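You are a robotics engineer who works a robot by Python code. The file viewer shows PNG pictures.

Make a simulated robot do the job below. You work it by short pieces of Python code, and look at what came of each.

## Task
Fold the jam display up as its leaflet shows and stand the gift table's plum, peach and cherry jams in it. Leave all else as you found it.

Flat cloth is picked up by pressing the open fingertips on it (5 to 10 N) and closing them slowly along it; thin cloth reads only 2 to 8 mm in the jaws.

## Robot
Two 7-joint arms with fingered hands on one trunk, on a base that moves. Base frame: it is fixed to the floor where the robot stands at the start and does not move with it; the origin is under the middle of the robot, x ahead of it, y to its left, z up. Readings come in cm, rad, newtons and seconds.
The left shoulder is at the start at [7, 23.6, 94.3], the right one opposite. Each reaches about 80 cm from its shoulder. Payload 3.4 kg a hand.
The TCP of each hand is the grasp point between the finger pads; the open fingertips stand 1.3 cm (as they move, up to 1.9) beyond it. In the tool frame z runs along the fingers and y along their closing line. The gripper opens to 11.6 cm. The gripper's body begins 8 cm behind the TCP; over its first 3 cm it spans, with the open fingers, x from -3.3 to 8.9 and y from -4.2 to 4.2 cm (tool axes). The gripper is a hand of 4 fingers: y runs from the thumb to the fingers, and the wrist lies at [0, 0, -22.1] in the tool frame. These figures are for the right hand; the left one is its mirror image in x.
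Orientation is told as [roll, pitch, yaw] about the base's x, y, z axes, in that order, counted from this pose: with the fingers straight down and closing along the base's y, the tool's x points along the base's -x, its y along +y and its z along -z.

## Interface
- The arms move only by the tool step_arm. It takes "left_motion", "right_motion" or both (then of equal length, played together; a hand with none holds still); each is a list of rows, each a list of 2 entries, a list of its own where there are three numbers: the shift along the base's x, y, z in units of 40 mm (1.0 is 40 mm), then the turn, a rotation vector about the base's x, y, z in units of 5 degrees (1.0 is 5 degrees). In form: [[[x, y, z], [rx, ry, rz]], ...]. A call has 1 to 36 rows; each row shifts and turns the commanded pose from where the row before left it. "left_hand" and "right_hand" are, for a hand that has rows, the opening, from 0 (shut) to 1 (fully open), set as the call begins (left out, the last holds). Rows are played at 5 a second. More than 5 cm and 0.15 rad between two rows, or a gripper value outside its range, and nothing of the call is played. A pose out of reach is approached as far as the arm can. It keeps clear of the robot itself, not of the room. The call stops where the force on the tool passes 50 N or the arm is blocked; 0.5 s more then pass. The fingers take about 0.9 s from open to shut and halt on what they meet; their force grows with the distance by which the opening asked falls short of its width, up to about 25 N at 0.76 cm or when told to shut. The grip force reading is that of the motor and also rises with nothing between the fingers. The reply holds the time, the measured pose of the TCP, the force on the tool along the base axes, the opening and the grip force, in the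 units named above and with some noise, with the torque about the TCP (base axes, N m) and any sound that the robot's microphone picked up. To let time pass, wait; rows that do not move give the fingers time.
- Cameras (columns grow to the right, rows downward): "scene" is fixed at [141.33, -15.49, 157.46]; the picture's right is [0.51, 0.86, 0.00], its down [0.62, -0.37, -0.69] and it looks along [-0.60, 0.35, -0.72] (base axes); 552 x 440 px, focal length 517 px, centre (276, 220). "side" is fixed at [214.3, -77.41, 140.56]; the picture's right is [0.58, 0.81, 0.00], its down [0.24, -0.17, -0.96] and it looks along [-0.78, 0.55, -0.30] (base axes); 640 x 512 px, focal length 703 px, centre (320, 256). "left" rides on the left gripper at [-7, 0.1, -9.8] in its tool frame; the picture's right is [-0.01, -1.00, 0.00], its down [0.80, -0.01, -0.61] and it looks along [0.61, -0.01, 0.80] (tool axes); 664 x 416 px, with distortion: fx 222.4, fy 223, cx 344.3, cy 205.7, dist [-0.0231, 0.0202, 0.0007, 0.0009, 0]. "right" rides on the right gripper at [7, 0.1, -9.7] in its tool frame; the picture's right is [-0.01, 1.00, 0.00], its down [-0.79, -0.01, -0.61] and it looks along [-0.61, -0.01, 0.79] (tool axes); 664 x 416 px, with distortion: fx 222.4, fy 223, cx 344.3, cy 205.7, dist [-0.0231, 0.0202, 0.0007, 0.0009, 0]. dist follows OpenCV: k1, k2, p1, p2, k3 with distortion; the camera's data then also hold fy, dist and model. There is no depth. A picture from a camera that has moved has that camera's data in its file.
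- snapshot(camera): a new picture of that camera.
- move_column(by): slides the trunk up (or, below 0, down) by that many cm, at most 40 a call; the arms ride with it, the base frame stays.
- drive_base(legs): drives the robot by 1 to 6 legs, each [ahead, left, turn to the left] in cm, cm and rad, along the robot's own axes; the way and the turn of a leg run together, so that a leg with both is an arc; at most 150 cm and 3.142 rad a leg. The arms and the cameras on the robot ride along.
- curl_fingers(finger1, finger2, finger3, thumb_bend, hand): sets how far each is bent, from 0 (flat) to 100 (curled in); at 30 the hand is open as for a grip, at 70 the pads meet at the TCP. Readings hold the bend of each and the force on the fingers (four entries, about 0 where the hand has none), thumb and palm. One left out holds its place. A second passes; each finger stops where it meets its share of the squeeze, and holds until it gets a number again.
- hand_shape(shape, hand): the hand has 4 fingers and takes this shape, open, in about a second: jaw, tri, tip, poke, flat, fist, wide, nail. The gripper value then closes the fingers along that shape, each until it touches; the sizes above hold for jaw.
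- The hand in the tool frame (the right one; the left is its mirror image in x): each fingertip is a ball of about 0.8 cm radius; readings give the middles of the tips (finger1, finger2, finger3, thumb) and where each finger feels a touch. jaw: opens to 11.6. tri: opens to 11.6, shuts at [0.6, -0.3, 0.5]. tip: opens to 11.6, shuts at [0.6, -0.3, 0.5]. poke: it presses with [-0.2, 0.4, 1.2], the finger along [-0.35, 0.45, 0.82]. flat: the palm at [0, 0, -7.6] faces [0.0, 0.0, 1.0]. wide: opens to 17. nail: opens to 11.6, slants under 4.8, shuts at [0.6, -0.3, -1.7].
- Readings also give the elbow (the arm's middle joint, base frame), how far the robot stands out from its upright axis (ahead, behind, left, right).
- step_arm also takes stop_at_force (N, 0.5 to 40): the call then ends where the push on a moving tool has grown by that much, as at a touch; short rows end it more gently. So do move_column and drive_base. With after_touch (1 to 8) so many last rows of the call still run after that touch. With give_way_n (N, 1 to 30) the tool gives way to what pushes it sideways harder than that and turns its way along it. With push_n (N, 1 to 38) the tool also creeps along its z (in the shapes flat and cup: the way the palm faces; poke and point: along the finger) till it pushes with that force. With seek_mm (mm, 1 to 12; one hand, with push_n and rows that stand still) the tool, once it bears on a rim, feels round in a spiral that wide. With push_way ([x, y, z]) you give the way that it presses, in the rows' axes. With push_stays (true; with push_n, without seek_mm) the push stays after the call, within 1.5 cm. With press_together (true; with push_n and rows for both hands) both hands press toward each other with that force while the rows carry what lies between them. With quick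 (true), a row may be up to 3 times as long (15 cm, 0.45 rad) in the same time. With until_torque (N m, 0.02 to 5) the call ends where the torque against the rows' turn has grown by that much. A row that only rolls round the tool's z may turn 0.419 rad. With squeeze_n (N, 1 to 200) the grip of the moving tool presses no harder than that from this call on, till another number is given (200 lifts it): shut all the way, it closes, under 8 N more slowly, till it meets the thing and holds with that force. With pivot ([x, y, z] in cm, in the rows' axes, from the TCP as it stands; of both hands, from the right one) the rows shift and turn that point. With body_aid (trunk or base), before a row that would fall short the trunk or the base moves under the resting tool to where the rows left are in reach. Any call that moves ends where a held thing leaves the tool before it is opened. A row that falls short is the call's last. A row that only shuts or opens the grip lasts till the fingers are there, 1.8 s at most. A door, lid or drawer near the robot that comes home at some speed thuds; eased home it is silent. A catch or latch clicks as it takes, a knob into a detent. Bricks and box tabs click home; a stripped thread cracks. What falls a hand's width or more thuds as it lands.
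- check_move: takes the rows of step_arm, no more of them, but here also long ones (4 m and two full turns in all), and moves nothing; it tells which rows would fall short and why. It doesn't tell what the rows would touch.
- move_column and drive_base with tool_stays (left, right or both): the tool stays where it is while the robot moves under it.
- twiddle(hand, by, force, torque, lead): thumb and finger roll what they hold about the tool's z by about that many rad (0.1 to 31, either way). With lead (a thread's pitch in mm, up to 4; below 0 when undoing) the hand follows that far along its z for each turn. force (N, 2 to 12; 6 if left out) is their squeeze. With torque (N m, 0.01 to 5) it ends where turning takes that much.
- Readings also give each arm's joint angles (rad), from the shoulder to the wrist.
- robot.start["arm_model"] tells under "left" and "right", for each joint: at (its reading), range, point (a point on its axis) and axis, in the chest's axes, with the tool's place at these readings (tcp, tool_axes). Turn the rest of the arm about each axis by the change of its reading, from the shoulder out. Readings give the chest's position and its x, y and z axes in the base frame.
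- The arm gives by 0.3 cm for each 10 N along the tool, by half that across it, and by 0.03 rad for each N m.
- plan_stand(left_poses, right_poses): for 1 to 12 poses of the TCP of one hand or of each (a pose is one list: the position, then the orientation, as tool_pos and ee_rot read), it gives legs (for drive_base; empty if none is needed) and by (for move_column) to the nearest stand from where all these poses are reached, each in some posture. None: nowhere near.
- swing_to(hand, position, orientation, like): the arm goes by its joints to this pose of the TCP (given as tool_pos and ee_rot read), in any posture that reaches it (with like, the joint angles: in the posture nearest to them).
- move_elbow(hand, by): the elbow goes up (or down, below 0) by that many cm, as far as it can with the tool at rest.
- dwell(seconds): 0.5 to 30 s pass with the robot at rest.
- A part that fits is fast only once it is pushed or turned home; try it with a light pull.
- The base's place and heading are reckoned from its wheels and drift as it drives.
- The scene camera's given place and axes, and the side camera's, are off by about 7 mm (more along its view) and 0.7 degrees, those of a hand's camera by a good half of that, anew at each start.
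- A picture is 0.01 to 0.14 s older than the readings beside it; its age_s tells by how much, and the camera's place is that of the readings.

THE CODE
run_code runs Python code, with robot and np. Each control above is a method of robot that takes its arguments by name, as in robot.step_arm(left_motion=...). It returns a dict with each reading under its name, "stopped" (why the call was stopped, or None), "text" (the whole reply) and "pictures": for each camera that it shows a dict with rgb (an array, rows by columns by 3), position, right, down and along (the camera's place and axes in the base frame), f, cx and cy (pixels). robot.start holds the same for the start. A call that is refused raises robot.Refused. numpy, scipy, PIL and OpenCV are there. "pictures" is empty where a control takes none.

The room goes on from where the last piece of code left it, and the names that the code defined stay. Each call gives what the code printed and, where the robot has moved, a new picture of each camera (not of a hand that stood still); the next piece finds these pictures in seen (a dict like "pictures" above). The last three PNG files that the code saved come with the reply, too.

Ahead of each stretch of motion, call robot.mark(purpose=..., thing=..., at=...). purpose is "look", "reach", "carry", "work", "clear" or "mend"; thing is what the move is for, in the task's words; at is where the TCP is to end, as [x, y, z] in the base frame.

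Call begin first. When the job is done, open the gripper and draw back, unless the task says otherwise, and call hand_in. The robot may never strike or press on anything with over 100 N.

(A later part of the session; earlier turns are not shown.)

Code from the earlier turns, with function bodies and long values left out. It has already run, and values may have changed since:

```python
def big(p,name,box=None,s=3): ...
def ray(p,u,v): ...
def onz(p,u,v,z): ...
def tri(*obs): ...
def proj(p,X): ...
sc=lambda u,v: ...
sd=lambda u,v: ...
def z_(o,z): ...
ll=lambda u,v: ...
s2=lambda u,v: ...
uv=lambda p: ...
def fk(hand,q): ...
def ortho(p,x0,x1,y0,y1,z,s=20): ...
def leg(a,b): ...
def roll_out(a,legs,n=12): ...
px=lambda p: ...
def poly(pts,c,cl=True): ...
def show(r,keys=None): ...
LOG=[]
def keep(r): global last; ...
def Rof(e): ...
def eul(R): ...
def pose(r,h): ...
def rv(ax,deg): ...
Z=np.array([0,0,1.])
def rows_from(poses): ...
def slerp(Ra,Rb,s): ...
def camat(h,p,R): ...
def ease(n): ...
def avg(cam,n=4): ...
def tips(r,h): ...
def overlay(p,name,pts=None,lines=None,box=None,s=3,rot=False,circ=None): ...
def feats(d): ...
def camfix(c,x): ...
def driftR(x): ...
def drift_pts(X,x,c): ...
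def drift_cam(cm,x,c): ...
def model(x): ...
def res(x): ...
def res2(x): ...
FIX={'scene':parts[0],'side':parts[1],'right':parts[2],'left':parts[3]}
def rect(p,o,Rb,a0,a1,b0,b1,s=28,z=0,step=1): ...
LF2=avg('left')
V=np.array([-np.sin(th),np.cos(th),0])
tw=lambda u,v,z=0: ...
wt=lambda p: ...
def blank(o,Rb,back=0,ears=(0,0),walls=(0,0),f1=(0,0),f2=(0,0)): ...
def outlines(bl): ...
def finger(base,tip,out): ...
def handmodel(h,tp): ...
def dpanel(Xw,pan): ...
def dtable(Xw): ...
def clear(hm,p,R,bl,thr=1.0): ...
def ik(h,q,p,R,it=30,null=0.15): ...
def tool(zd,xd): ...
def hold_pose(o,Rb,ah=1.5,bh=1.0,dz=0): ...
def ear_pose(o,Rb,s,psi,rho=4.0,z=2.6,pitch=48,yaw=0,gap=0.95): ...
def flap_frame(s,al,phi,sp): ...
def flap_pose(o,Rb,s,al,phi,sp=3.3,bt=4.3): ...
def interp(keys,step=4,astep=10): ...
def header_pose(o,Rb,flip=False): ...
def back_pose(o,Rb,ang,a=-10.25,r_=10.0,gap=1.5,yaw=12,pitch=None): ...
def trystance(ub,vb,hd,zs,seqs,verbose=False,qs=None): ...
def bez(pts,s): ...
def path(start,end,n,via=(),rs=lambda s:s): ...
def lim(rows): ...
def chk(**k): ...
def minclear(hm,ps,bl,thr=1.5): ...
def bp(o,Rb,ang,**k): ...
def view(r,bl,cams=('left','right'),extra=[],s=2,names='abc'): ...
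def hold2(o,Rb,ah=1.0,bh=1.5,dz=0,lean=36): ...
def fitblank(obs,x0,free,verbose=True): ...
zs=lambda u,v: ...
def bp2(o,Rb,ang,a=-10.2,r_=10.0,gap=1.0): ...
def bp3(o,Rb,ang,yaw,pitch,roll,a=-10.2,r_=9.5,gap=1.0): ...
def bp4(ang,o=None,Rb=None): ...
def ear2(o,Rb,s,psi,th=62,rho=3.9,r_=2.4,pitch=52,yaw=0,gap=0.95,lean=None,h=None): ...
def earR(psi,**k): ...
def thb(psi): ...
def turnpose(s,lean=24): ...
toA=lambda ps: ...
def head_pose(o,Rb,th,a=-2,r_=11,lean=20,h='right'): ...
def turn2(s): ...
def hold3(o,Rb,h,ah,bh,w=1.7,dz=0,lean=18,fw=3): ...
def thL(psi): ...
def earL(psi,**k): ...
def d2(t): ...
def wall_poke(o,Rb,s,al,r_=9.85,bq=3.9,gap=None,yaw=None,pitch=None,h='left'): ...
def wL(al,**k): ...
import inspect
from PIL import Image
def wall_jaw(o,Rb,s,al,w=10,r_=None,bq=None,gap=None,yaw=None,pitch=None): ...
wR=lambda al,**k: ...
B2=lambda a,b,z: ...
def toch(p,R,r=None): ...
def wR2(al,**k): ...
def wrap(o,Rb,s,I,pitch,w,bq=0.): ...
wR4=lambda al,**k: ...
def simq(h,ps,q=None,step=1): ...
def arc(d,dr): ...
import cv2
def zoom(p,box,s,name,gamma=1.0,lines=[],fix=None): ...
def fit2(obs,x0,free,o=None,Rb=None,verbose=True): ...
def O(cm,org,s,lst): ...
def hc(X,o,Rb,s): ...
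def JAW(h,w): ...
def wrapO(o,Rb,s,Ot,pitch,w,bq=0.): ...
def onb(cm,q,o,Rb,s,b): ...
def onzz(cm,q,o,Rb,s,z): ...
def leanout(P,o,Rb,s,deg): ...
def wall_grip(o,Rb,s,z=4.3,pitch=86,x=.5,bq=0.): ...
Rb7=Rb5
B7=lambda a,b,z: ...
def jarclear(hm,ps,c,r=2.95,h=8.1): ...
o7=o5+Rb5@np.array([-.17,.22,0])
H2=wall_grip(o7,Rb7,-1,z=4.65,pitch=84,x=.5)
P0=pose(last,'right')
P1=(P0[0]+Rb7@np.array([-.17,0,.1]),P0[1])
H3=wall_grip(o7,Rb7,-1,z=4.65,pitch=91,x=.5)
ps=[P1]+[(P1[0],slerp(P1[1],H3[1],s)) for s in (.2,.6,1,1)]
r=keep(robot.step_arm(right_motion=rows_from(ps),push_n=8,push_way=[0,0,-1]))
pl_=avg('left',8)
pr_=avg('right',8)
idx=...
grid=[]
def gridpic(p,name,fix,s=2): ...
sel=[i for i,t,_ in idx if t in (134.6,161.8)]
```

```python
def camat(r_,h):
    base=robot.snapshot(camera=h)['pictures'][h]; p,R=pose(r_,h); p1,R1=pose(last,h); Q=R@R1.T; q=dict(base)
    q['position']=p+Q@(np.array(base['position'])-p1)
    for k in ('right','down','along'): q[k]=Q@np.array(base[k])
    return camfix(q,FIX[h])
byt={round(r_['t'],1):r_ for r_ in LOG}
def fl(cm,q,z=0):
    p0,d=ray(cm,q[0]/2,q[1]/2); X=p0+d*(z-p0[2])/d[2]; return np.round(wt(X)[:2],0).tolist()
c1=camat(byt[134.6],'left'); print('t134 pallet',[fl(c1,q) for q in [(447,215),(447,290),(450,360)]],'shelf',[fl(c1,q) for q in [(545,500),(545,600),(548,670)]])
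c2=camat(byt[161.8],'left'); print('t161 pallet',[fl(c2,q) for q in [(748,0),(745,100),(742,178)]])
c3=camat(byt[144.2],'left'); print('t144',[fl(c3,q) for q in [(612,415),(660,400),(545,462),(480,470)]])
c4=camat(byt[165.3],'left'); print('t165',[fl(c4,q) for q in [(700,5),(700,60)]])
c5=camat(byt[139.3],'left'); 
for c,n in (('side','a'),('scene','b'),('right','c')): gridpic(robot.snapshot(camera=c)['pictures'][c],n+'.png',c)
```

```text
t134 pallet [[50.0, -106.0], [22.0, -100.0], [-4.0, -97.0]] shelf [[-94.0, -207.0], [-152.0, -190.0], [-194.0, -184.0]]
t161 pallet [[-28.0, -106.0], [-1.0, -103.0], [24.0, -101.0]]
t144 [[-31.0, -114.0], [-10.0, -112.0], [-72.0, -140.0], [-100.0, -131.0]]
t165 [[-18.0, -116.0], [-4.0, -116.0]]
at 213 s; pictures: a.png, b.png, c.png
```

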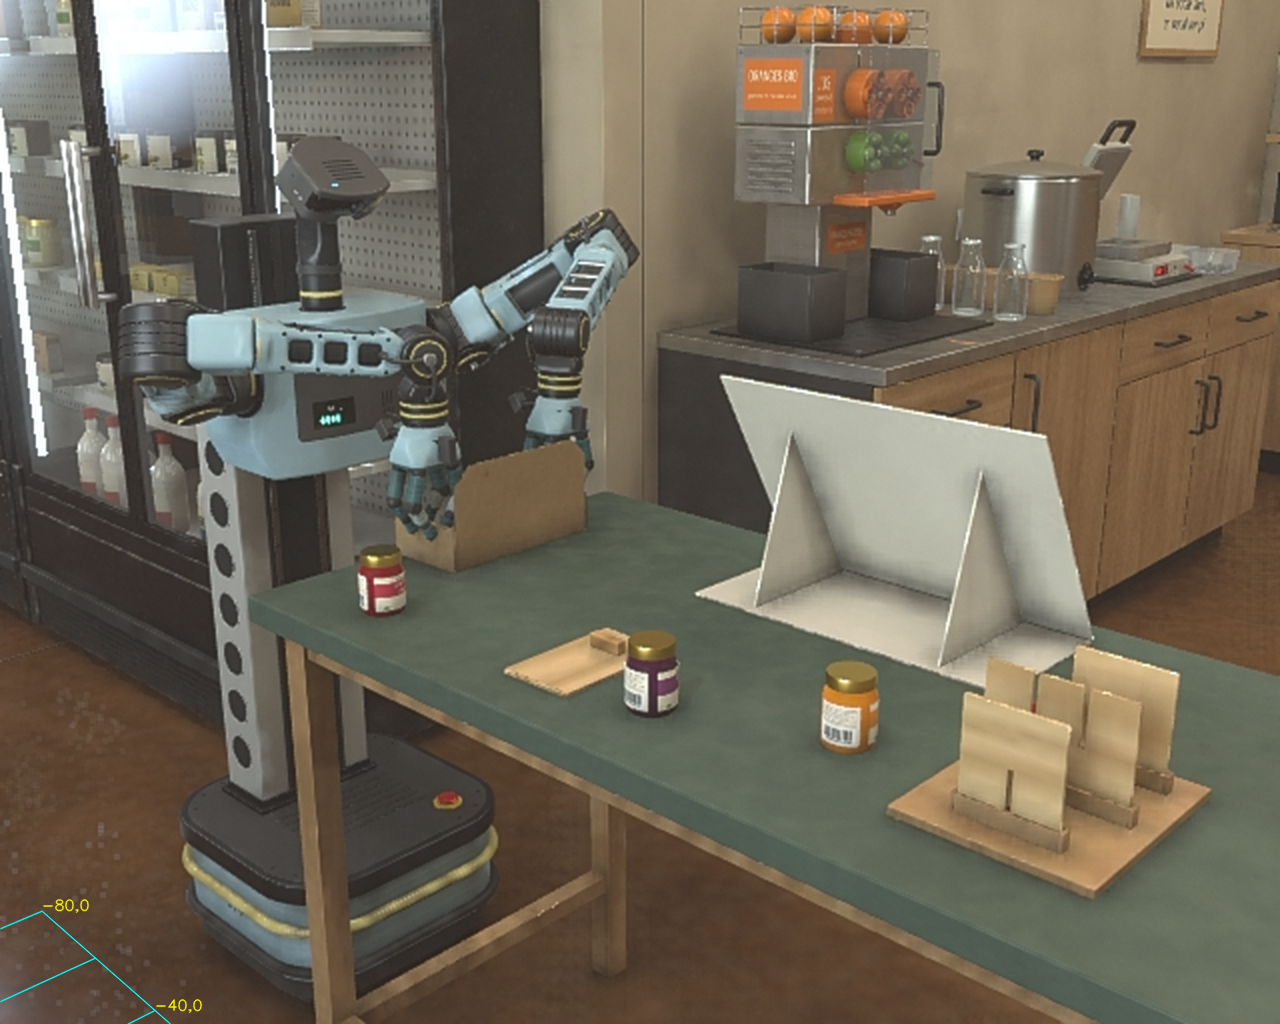

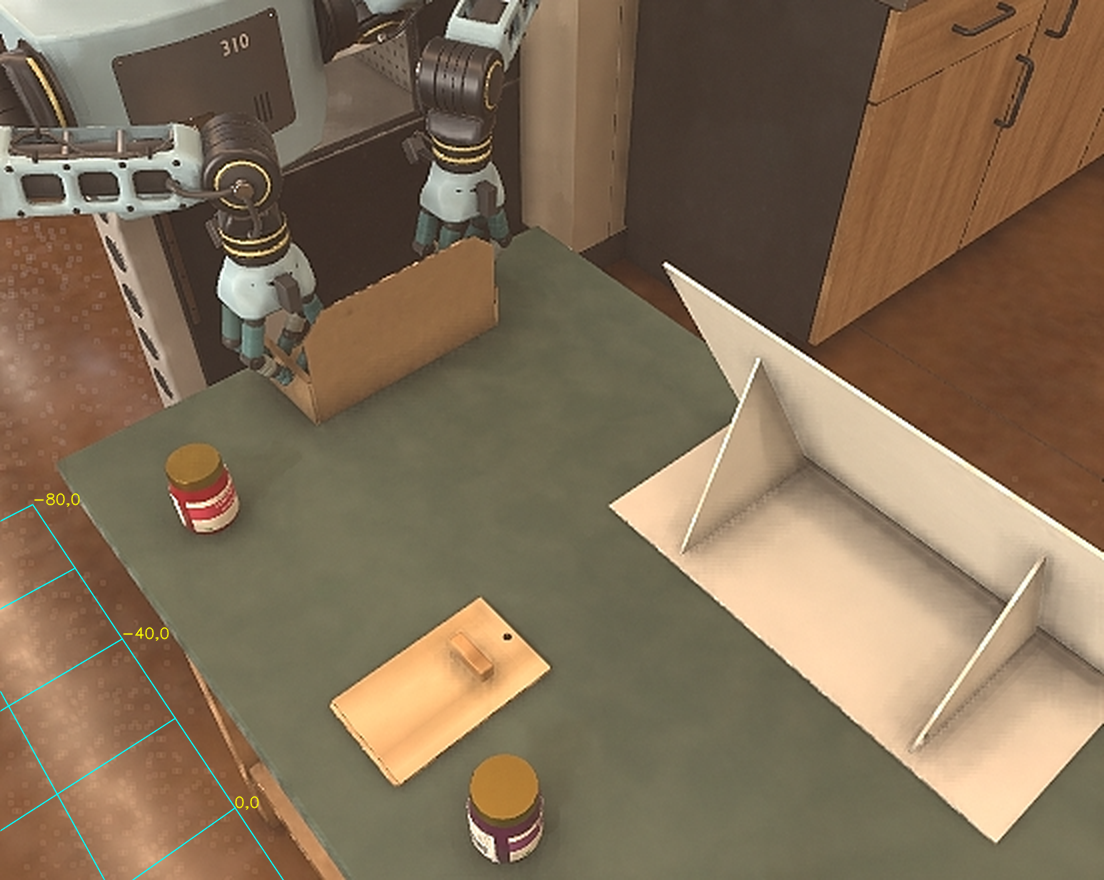

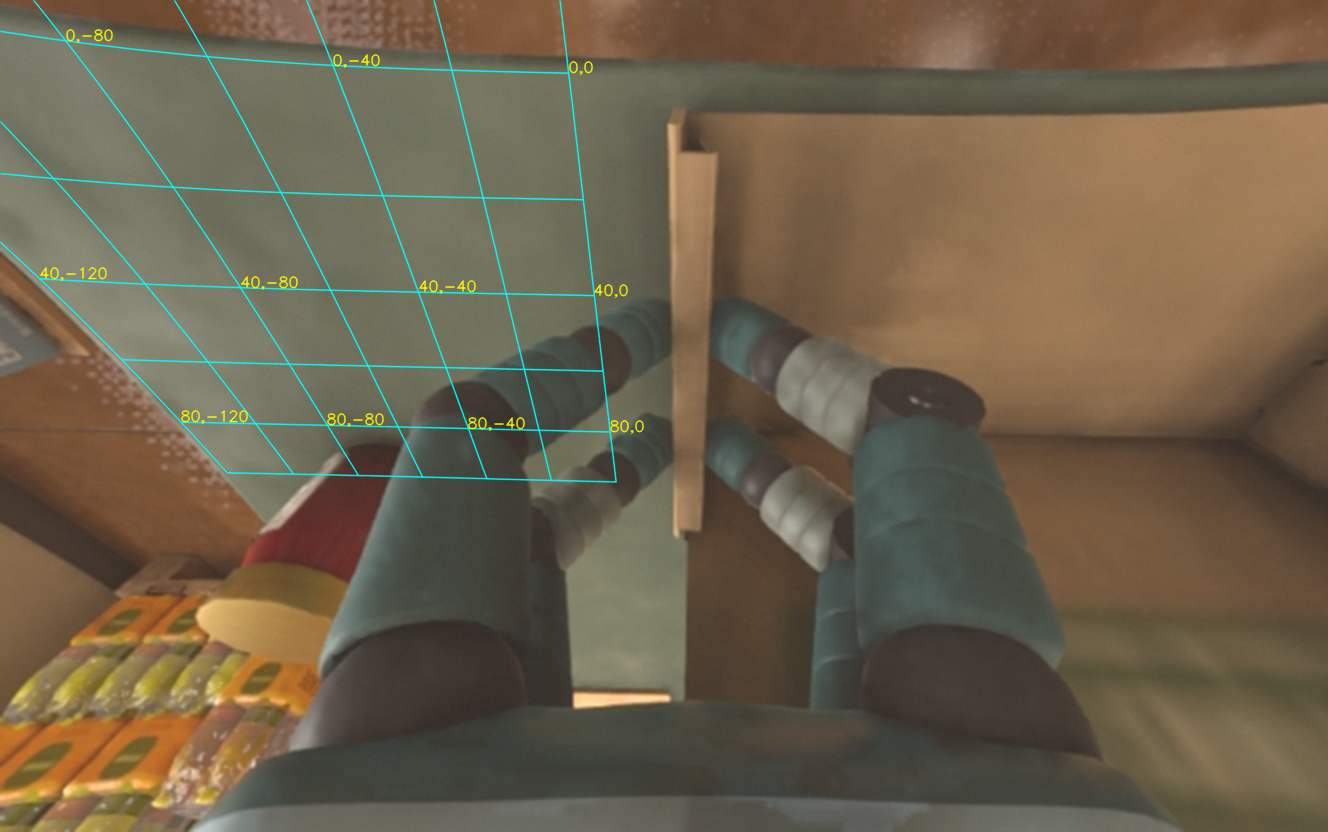

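```python
def st(u,v,hd): 
    X=tw(u,v,0); return [float(X[0]),float(X[1]),float(np.radians(10.8+hd))]
def arcpts(a,b,n=20):
    L=leg(a,b); out=[]
    for s in np.linspace(0,1,n):
        th=L[2]*s; Vm=np.eye(2)*s if abs(L[2])<1e-6 else np.array([[np.sin(th),-(1-np.cos(th))],[1-np.cos(th),np.sin(th)]])/L[2]
        d=Vm@np.array(L[:2]); c,s_=np.cos(a[2]),np.sin(a[2]); out.append([a[0]+c*d[0]-s_*d[1],a[1]+s_*d[0]+c*d[1],a[2]+th])
    return out
def basedist(P,X):
    c,s=np.cos(P[2]),np.sin(P[2]); d=np.array([[c,s],[-s,c]])@(np.array(X[:2])-P[:2]); d[0]+=1.1
    q=np.abs(d)-np.array([25.2,24])+5; return np.linalg.norm(np.maximum(q,0))+min(q.max(),0)-5
cur=list(last['robot x, y, heading'])
way=[cur,st(-25,-22,40),st(30,-30,88)]
for a_,b_ in zip(way[:-1],way[1:]):
    P=arcpts(a_,b_); print(np.round(leg(a_,b_),2))
    print(' leg clearance',round(min(basedist(np.array(p),tw(u,v,0)) for p in P for u,v in ((4,4),(4,9),(9,4),(4,20),(4,30))),1),'slab vs centre',round(min(np.hypot(max(0,-wt(np.array([p[0],p[1],0]))[0]),max(0,-wt(np.array([p[0],p[1],0]))[1])) for p in P),1))
    for p in P[::4]:
        c,s=np.cos(p[2]),np.sin(p[2]); f=lambda x,y: np.round(wt(np.array([p[0]+c*x-s*y,p[1]+s*x+c*y,0]))[:2]).tolist()
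        print('   ',f(0,0),'disp rear L/R',f(49,23),f(49,-1),'elbowL',f(25,50),'elbowR',f(30,-38),'back',f(-26,24),f(-26,-24))
Lm=pose(last,'left'); Rm=pose(last,'right')
Lc=(Lm[0]-Z*.45,Lm[1]); Rc=(Rm[0]-Z*.33,Rm[1])
mv=V*10+Z*11.5
def both(s): 
    d=bez([np.zeros(3),Z*7,mv],s); return (Lm[0]+d,Lm[1]),(Rm[0]+d,Rm[1])
pl=[Lc]+[both(s)[0] for s in [0.01]+list(ease(8)[1:])]; pr=[Rc]+[both(s)[1] for s in [0.01]+list(ease(8)[1:])]
print(lim(rows_from(pl))); chk(left_motion=rows_from(pl),right_motion=rows_from(pr)); simq('left',pl,step=3); simq('right',pr,step=3)
```

```text
[ -8.46 -57.67   0.7 ]
 leg clearance 12.8 slab vs centre 32.5
    [-37.0, 34.0] disp rear L/R [12.0, 57.0] [12.0, 33.0] elbowL [-12.0, 84.0] elbowR [-7.0, -4.0] back [-63.0, 58.0] [-63.0, 10.0]
    [-37.0, 22.0] disp rear L/R [8.0, 52.0] [11.0, 28.0] elbowL [-20.0, 75.0] elbowR [-2.0, -12.0] back [-67.0, 42.0] [-60.0, -6.0]
    [-37.0, 9.0] disp rear L/R [4.0, 46.0] [11.0, 23.0] elbowL [-27.0, 65.0] elbowR [3.0, -18.0] back [-68.0, 25.0] [-54.0, -21.0]
    [-34.0, -2.0] disp rear L/R [1.0, 39.0] [11.0, 18.0] elbowL [-33.0, 53.0] elbowR [10.0, -24.0] back [-68.0, 8.0] [-47.0, -35.0]
    [-29.0, -14.0] disp rear L/R [-1.0, 32.0] [12.0, 12.0] elbowL [-36.0, 42.0] elbowR [17.0, -29.0] back [-64.0, -8.0] [-38.0, -48.0]
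[ 17.43 -54.52   0.84]
 leg clearance 8.4 slab vs centre 30.0
    [-25.0, -22.0] disp rear L/R [-2.0, 27.0] [13.0, 9.0] elbowL [-38.0, 32.0] elbowR [22.0, -32.0] back [-60.0, -20.0] [-29.0, -57.0]
    [-14.0, -28.0] disp rear L/R [-1.0, 25.0] [18.0, 9.0] elbowL [-37.0, 24.0] elbowR [34.0, -29.0] back [-49.0, -32.0] [-13.0, -63.0]
    [-3.0, -31.0] disp rear L/R [2.0, 23.0] [22.0, 11.0] elbowL [-34.0, 15.0] elbowR [45.0, -24.0] back [-37.0, -42.0] [5.0, -66.0]
    [9.0, -33.0] disp rear L/R [4.0, 21.0] [27.0, 13.0] elbowL [-30.0, 8.0] elbowR [55.0, -17.0] back [-22.0, -49.0] [23.0, -65.0]
    [21.0, -32.0] disp rear L/R [7.0, 20.0] [30.0, 16.0] elbowL [-24.0, 1.0] elbowR [64.0, -9.0] back [-7.0, -54.0] [41.0, -61.0]
(np.float64(2.54), np.float64(0.0))
every row is in reach
left fingertips at the last pose, as now bent (base frame): [[51.3, 30.7, 96.0], [55.0, 31.5, 96.0], [54.6, 33.4, 95.9], [51.0, 32.7, 95.8]]
right fingertips at the last pose, as now bent (base frame): [[55.6, 10.0, 96.3], [59.3, 10.8, 96.4], [59.8, 8.9, 96.3], [56.1, 8.1, 96.3]]
0 [-0.87  2.55  0.97  1.92 -1.03  1.19  2.65] 0.0
3 [-0.81  2.53  0.99  1.89 -0.98  1.26  2.62] 0.0
6 [-0.68  2.44  0.96  1.86 -0.89  1.39  2.5 ] 0.0
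9 [-0.54  2.34  0.86  1.82 -0.86  1.5   2.35] 0.0
0 [ 2.    0.66 -1.85  1.88  1.89 -1.48 -0.44] 0.0
3 [ 1.99  0.65 -1.75  1.85  1.91 -1.57 -0.43] 0.0
6 [ 2.07  0.51 -1.69  1.7   2.01 -1.65 -0.41] 0.0
9 [ 2.11  0.29 -1.66  1.5   2.08 -1.7  -0.39] 0.0
at 213 s; pictures: scene, side
```

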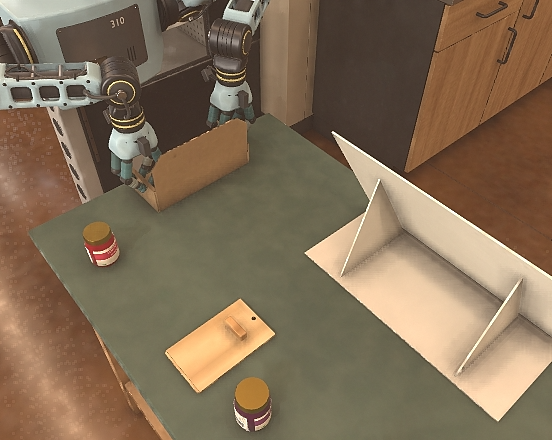

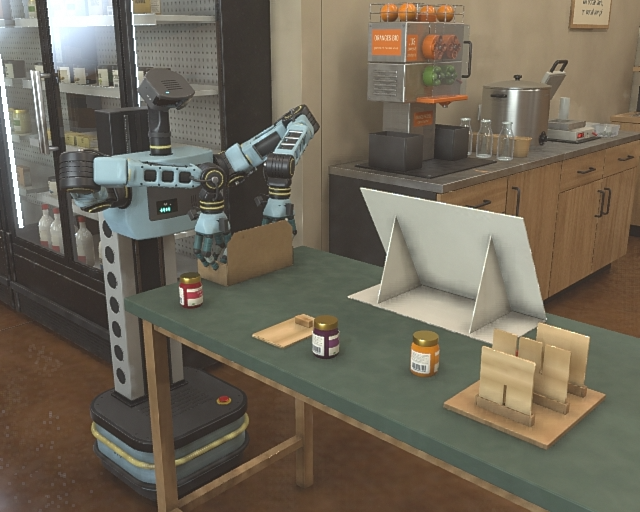

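```python
robot.mark(purpose='carry',thing='jam display',at=pr[-1][0].tolist())
r=keep(robot.step_arm(left_motion=rows_from(pl),right_motion=rows_from(pr))); show(r); print(r['left_finger forces'],r['right_finger forces'])
o8=o7+mv
view(r,blank(o8,Rb7,back=87,ears=(90,90),walls=(90,90),f1=(88,88),f2=(92,92)),cams=('scene','side'))
```

```text
t 215.6 stopped None
left [52.89 31.98 96.23] rot [   4.2   -0.1 -167.8] F [0.1, -2.5, 0.6] w 0.73 ff 17.8 jaw q [-0.62  2.28  0.99  1.84 -0.93  1.57  2.41] elb [ 26.35  49.19 115.19]
right [57.67  9.37 96.64] rot [-1.  -0.1 12. ] F [0.0, 2.4, 0.4] w 0.55 ff 10.0 jaw q [ 2.17  0.29 -1.72  1.51  2.13 -1.66 -0.4 ] elb [ 49.17 -19.57 115.03]
base [14.9, 3.29, 0.188] chest [15.29, 3.61, 100.33]
  | left joints allow a turn about the tool's z of: [5.411, -0.698]
  | right joints allow a turn about the tool's z of: [3.84, -2.618]
[18.0, 17.8, 17.6, 0.0, 15.7, 0.0] [11.0, 8.5, 7.8, 0.1, 9.3, 0.1]
at 216 s; pictures: scene, right, left, side, a.png, b.png
```

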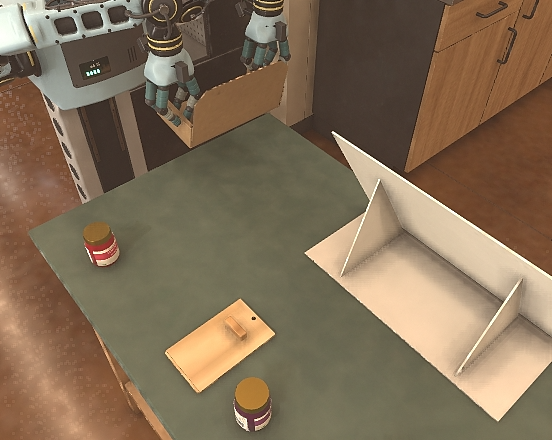

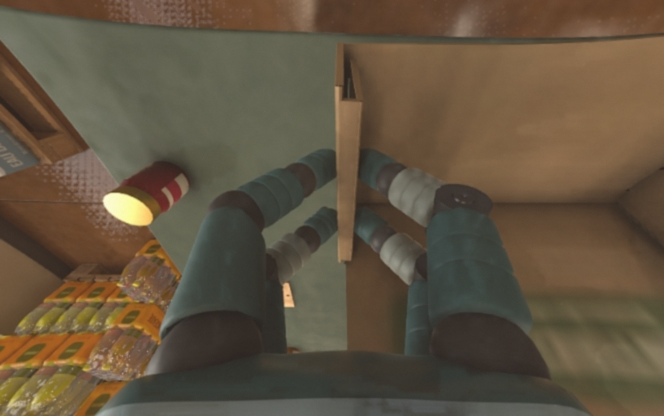

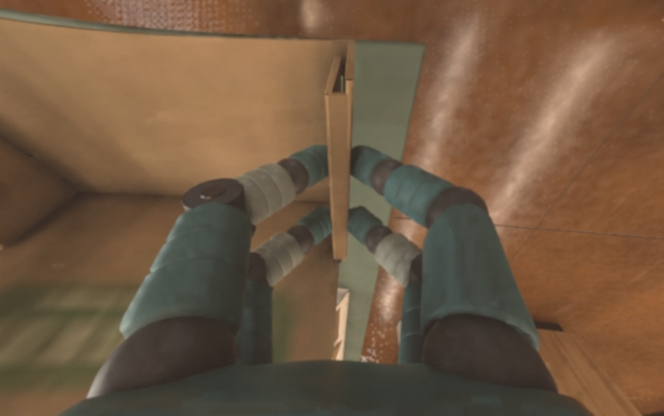

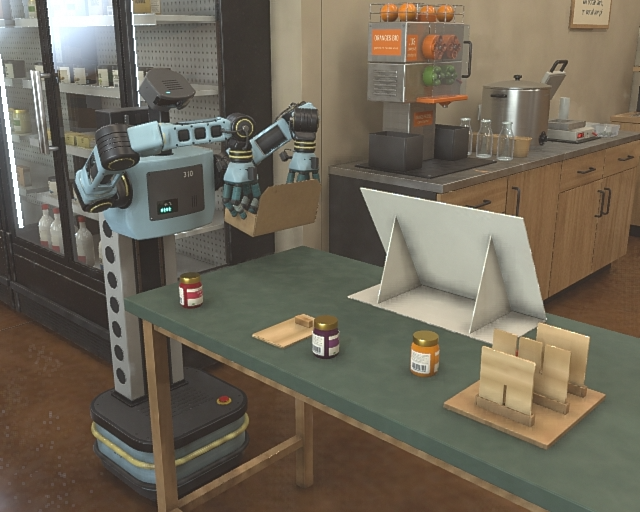

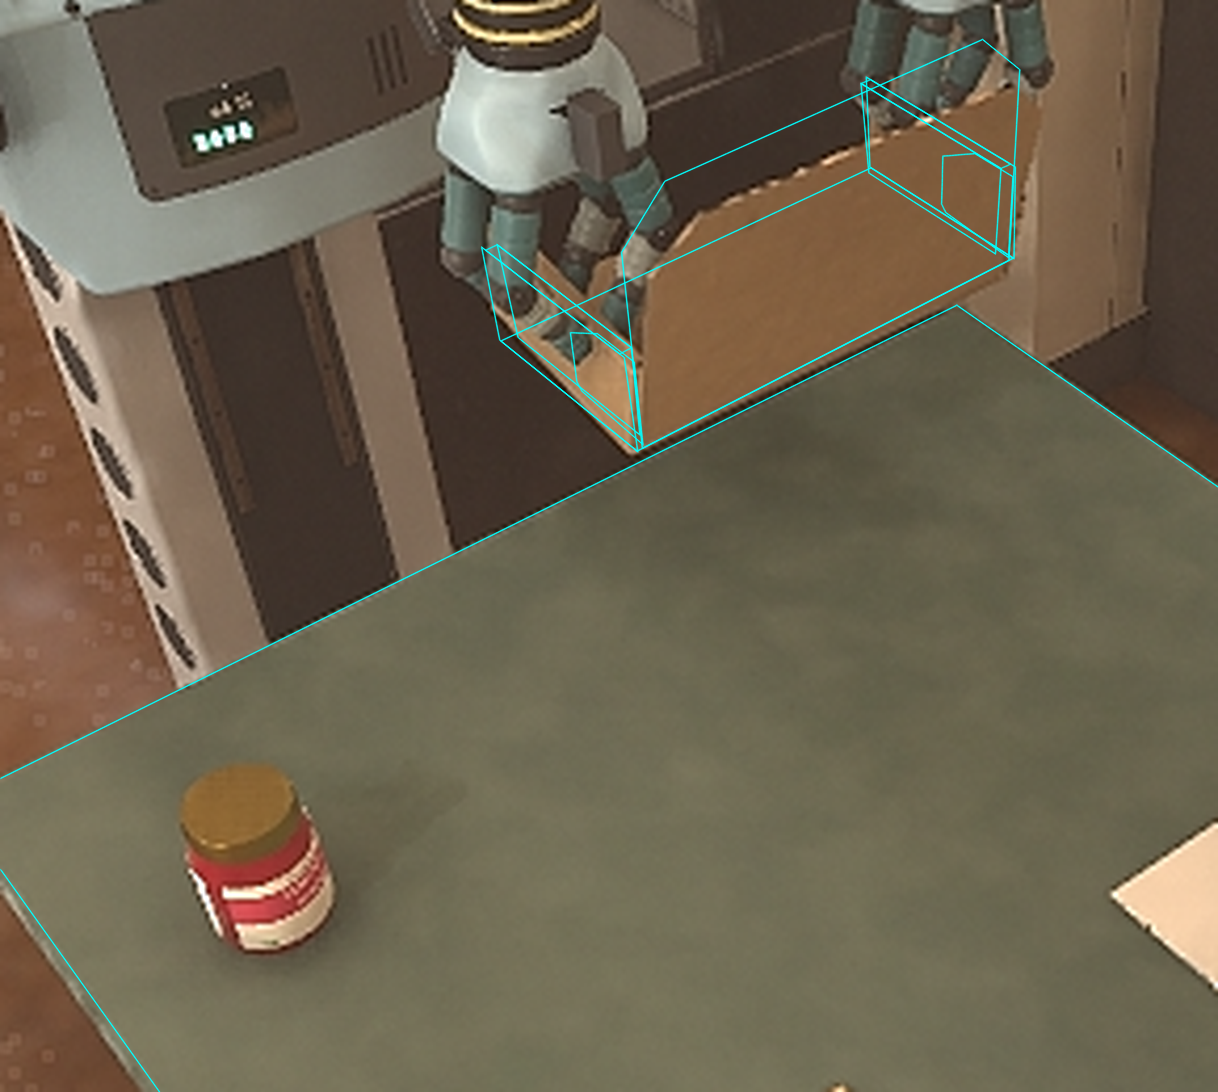

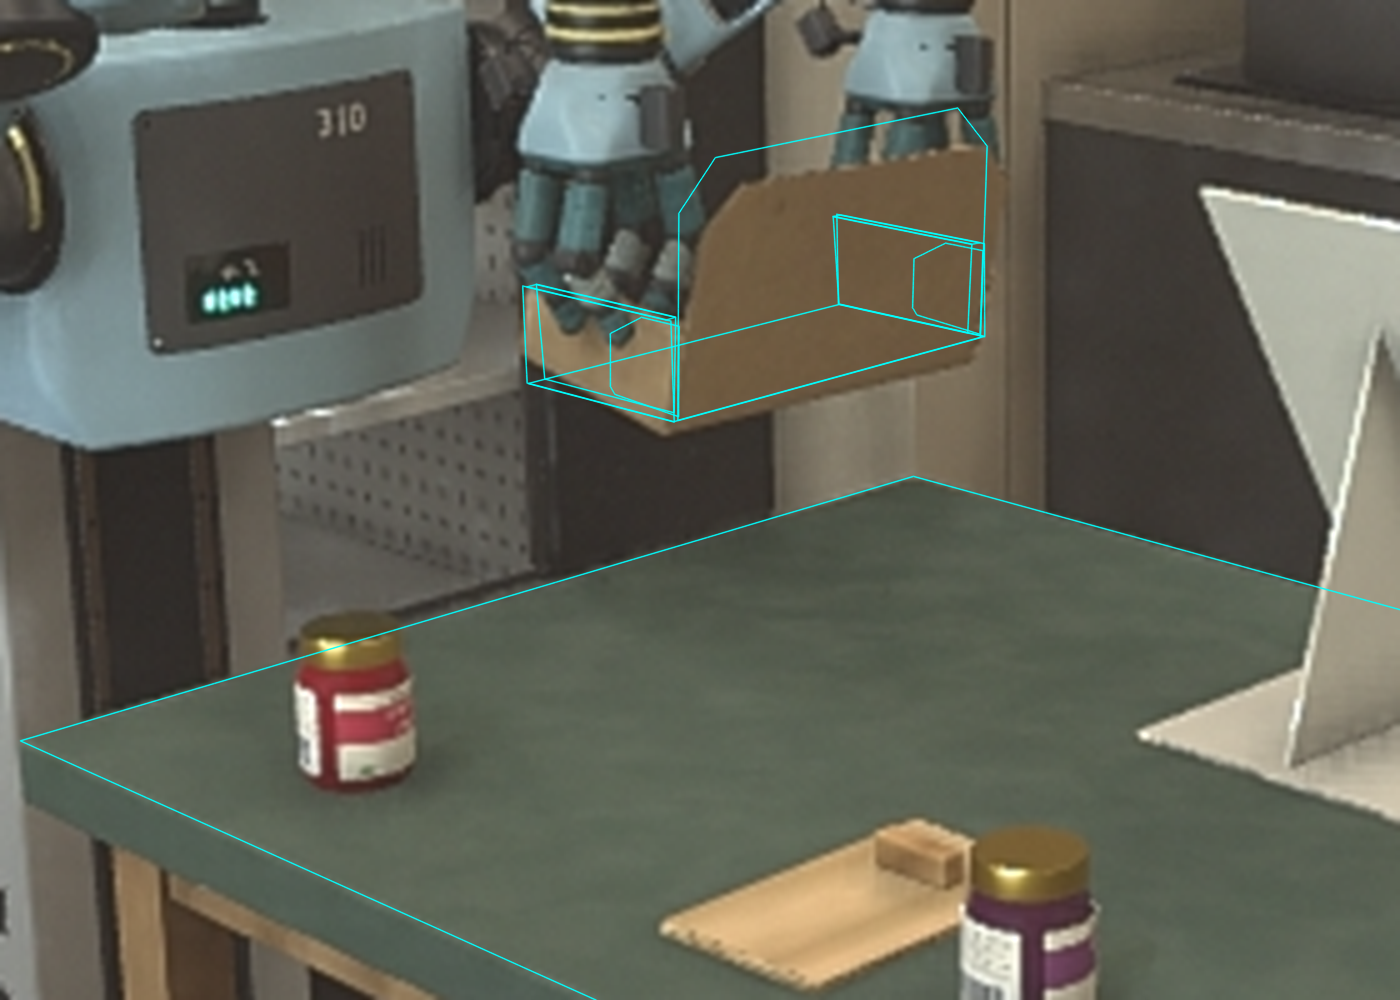

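```python
print(last['left_touch'],last['right_touch'],last['left_fingertips'],last['right_fingertips'])
sl=seen['left']; sr=seen['right']; print(sl.get('age_s'),sr.get('age_s'))
zoom(sl,(280,25,400,285),4.2,'a.png',.7,fix='left'); zoom(sr,(285,25,405,285),4.2,'b.png',.7,fix='right'); zoom(seen['side'],(215,165,335,245),10,'c.png',.7,fix='side')
```

```text
[[-1.84, 0.38, 0.39], [1.89, 0.36, 0.35], [1.88, -0.47, 0.39], [-1.75, -0.55, 0.4]] [[1.95, 0.65, 0.52], [-1.96, 0.49, 0.41], [-1.93, -0.54, 0.45], [1.88, -0.45, 0.32]] [[-1.9, 1.0, 0.37], [1.9, 0.92, 0.35], [1.89, -0.95, 0.43], [-1.79, -1.15, 0.4]] [[1.94, 1.19, 0.55], [-1.83, 1.1, 0.43], [-1.91, -0.99, 0.42], [1.88, -0.96, 0.32]]
0.043 0.026
at 216 s; pictures: a.png, b.png, c.png
```

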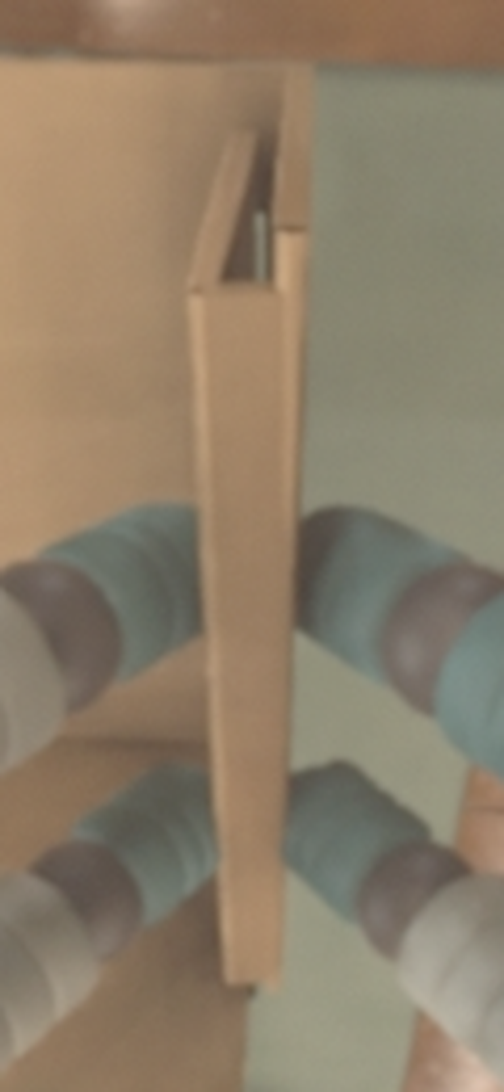

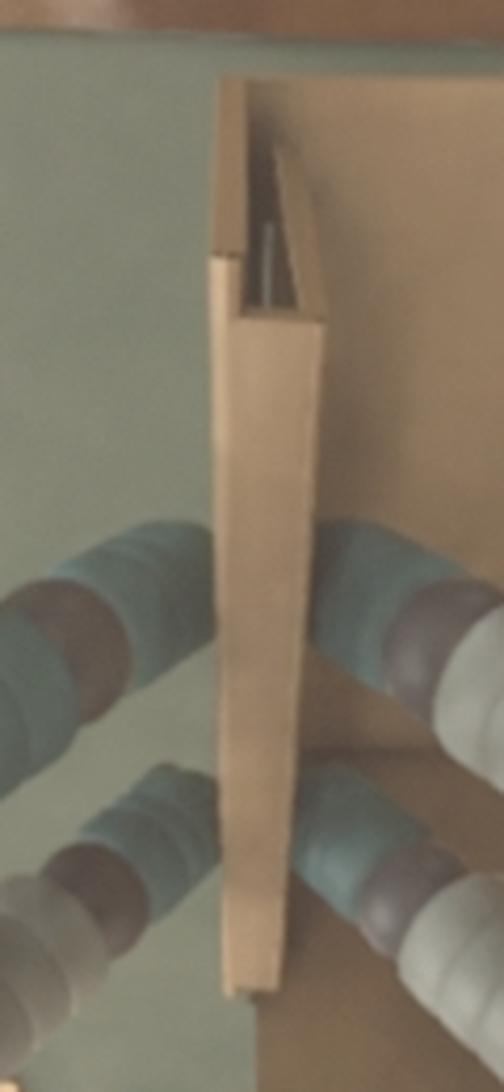

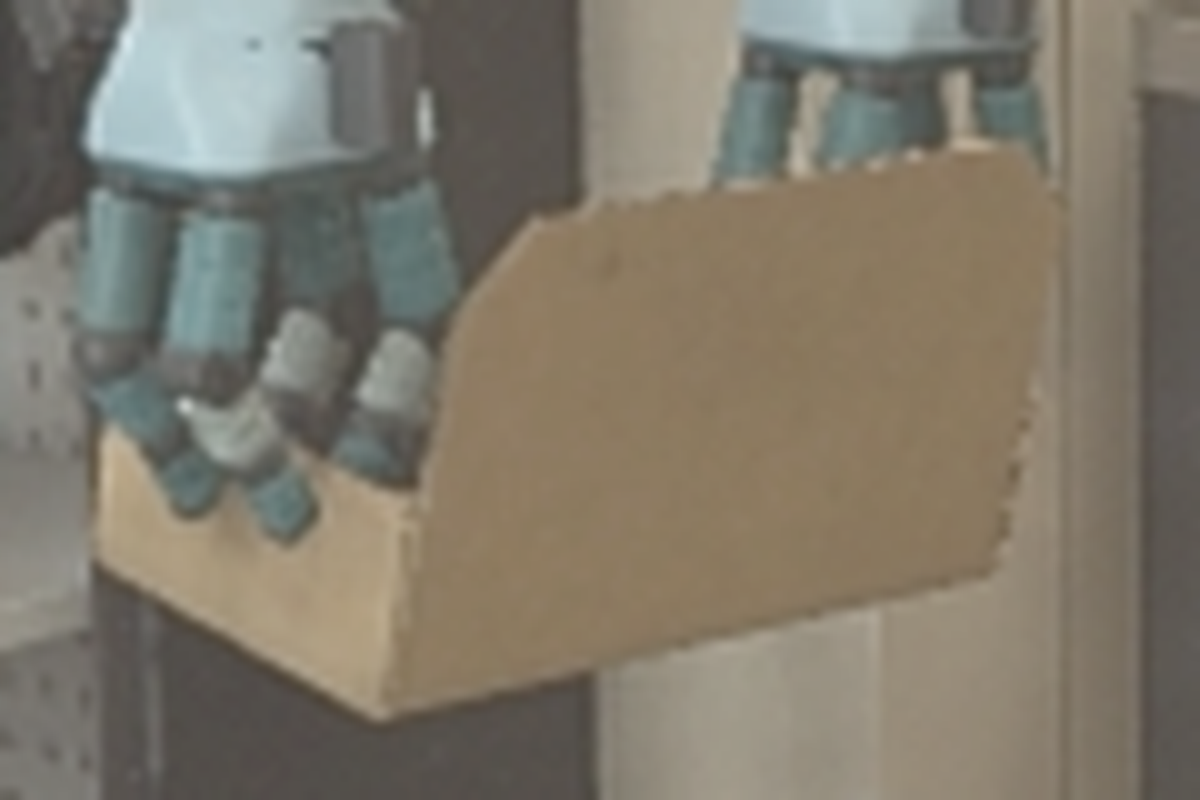

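```python
from PIL import Image
S={c:avg(c,3) for c in ('scene','side','left','right')}
Image.fromarray(S['scene']['rgb']).resize((1104,880),Image.LANCZOS).save('a.png')
Image.fromarray(S['side']['rgb']).resize((1280,1024),Image.LANCZOS).save('b.png')
Image.fromarray(np.vstack([S['left']['rgb'],S['right']['rgb']])).resize((996,1248),Image.LANCZOS).save('c.png')
```

```text
at 216 s; pictures: a.png, b.png, c.png
```

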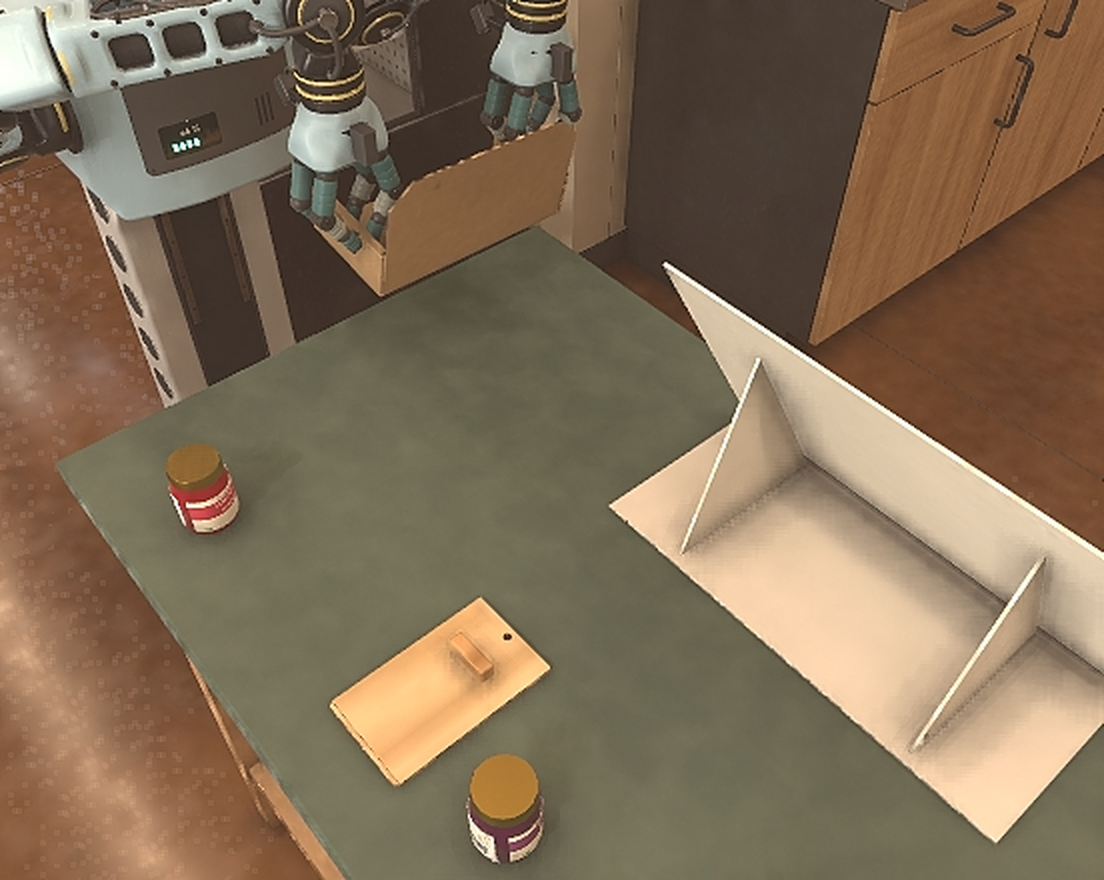

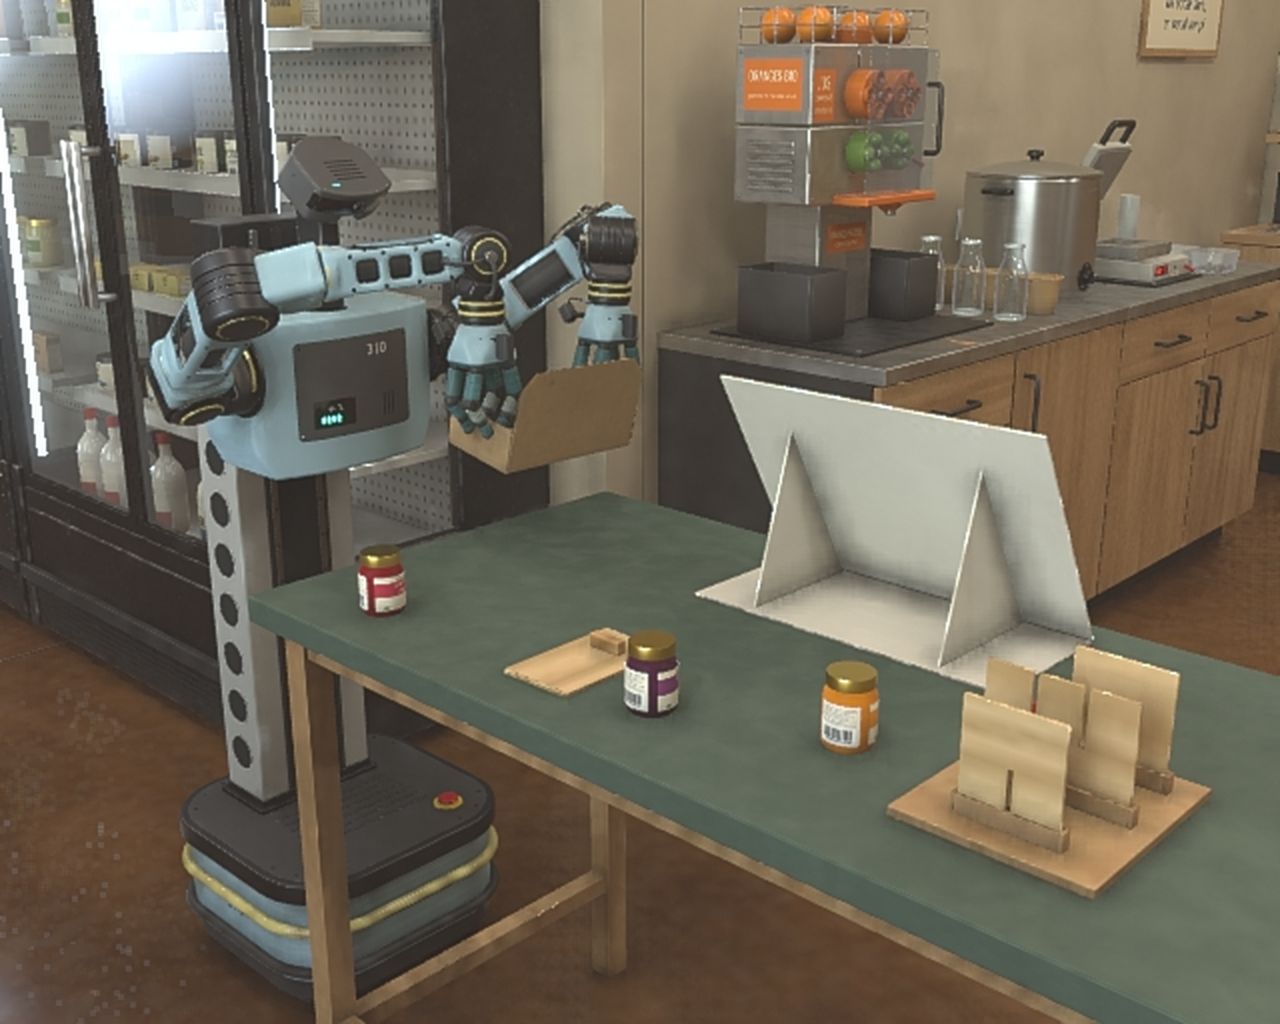

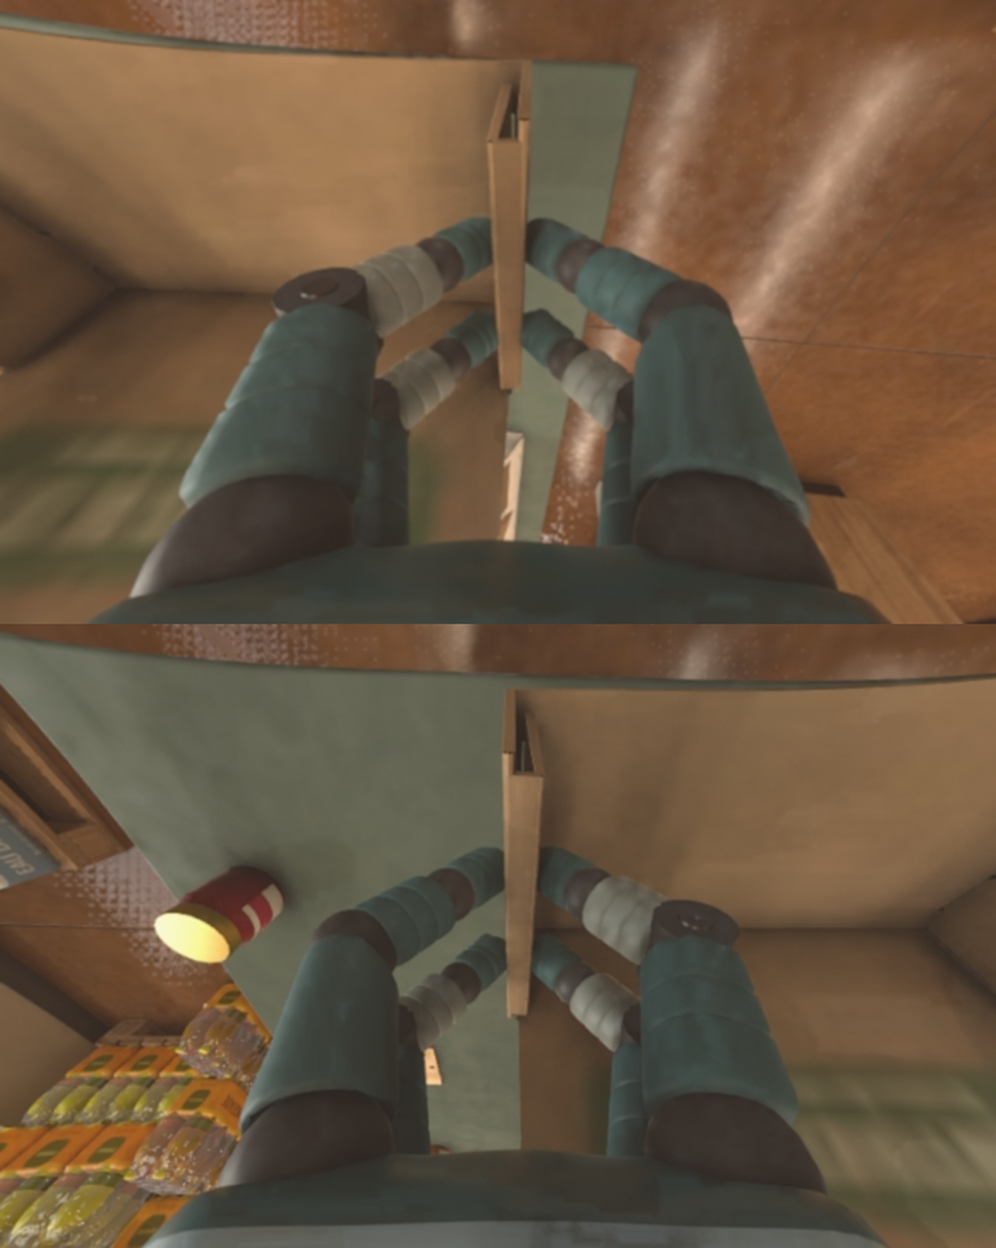

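```python
import os,glob
big(LF2,'a.png',s=2)
big(LF2,'b.png',box=(160,80,520,340),s=4)
```

```text
at 216 s; pictures: a.png, b.png
```

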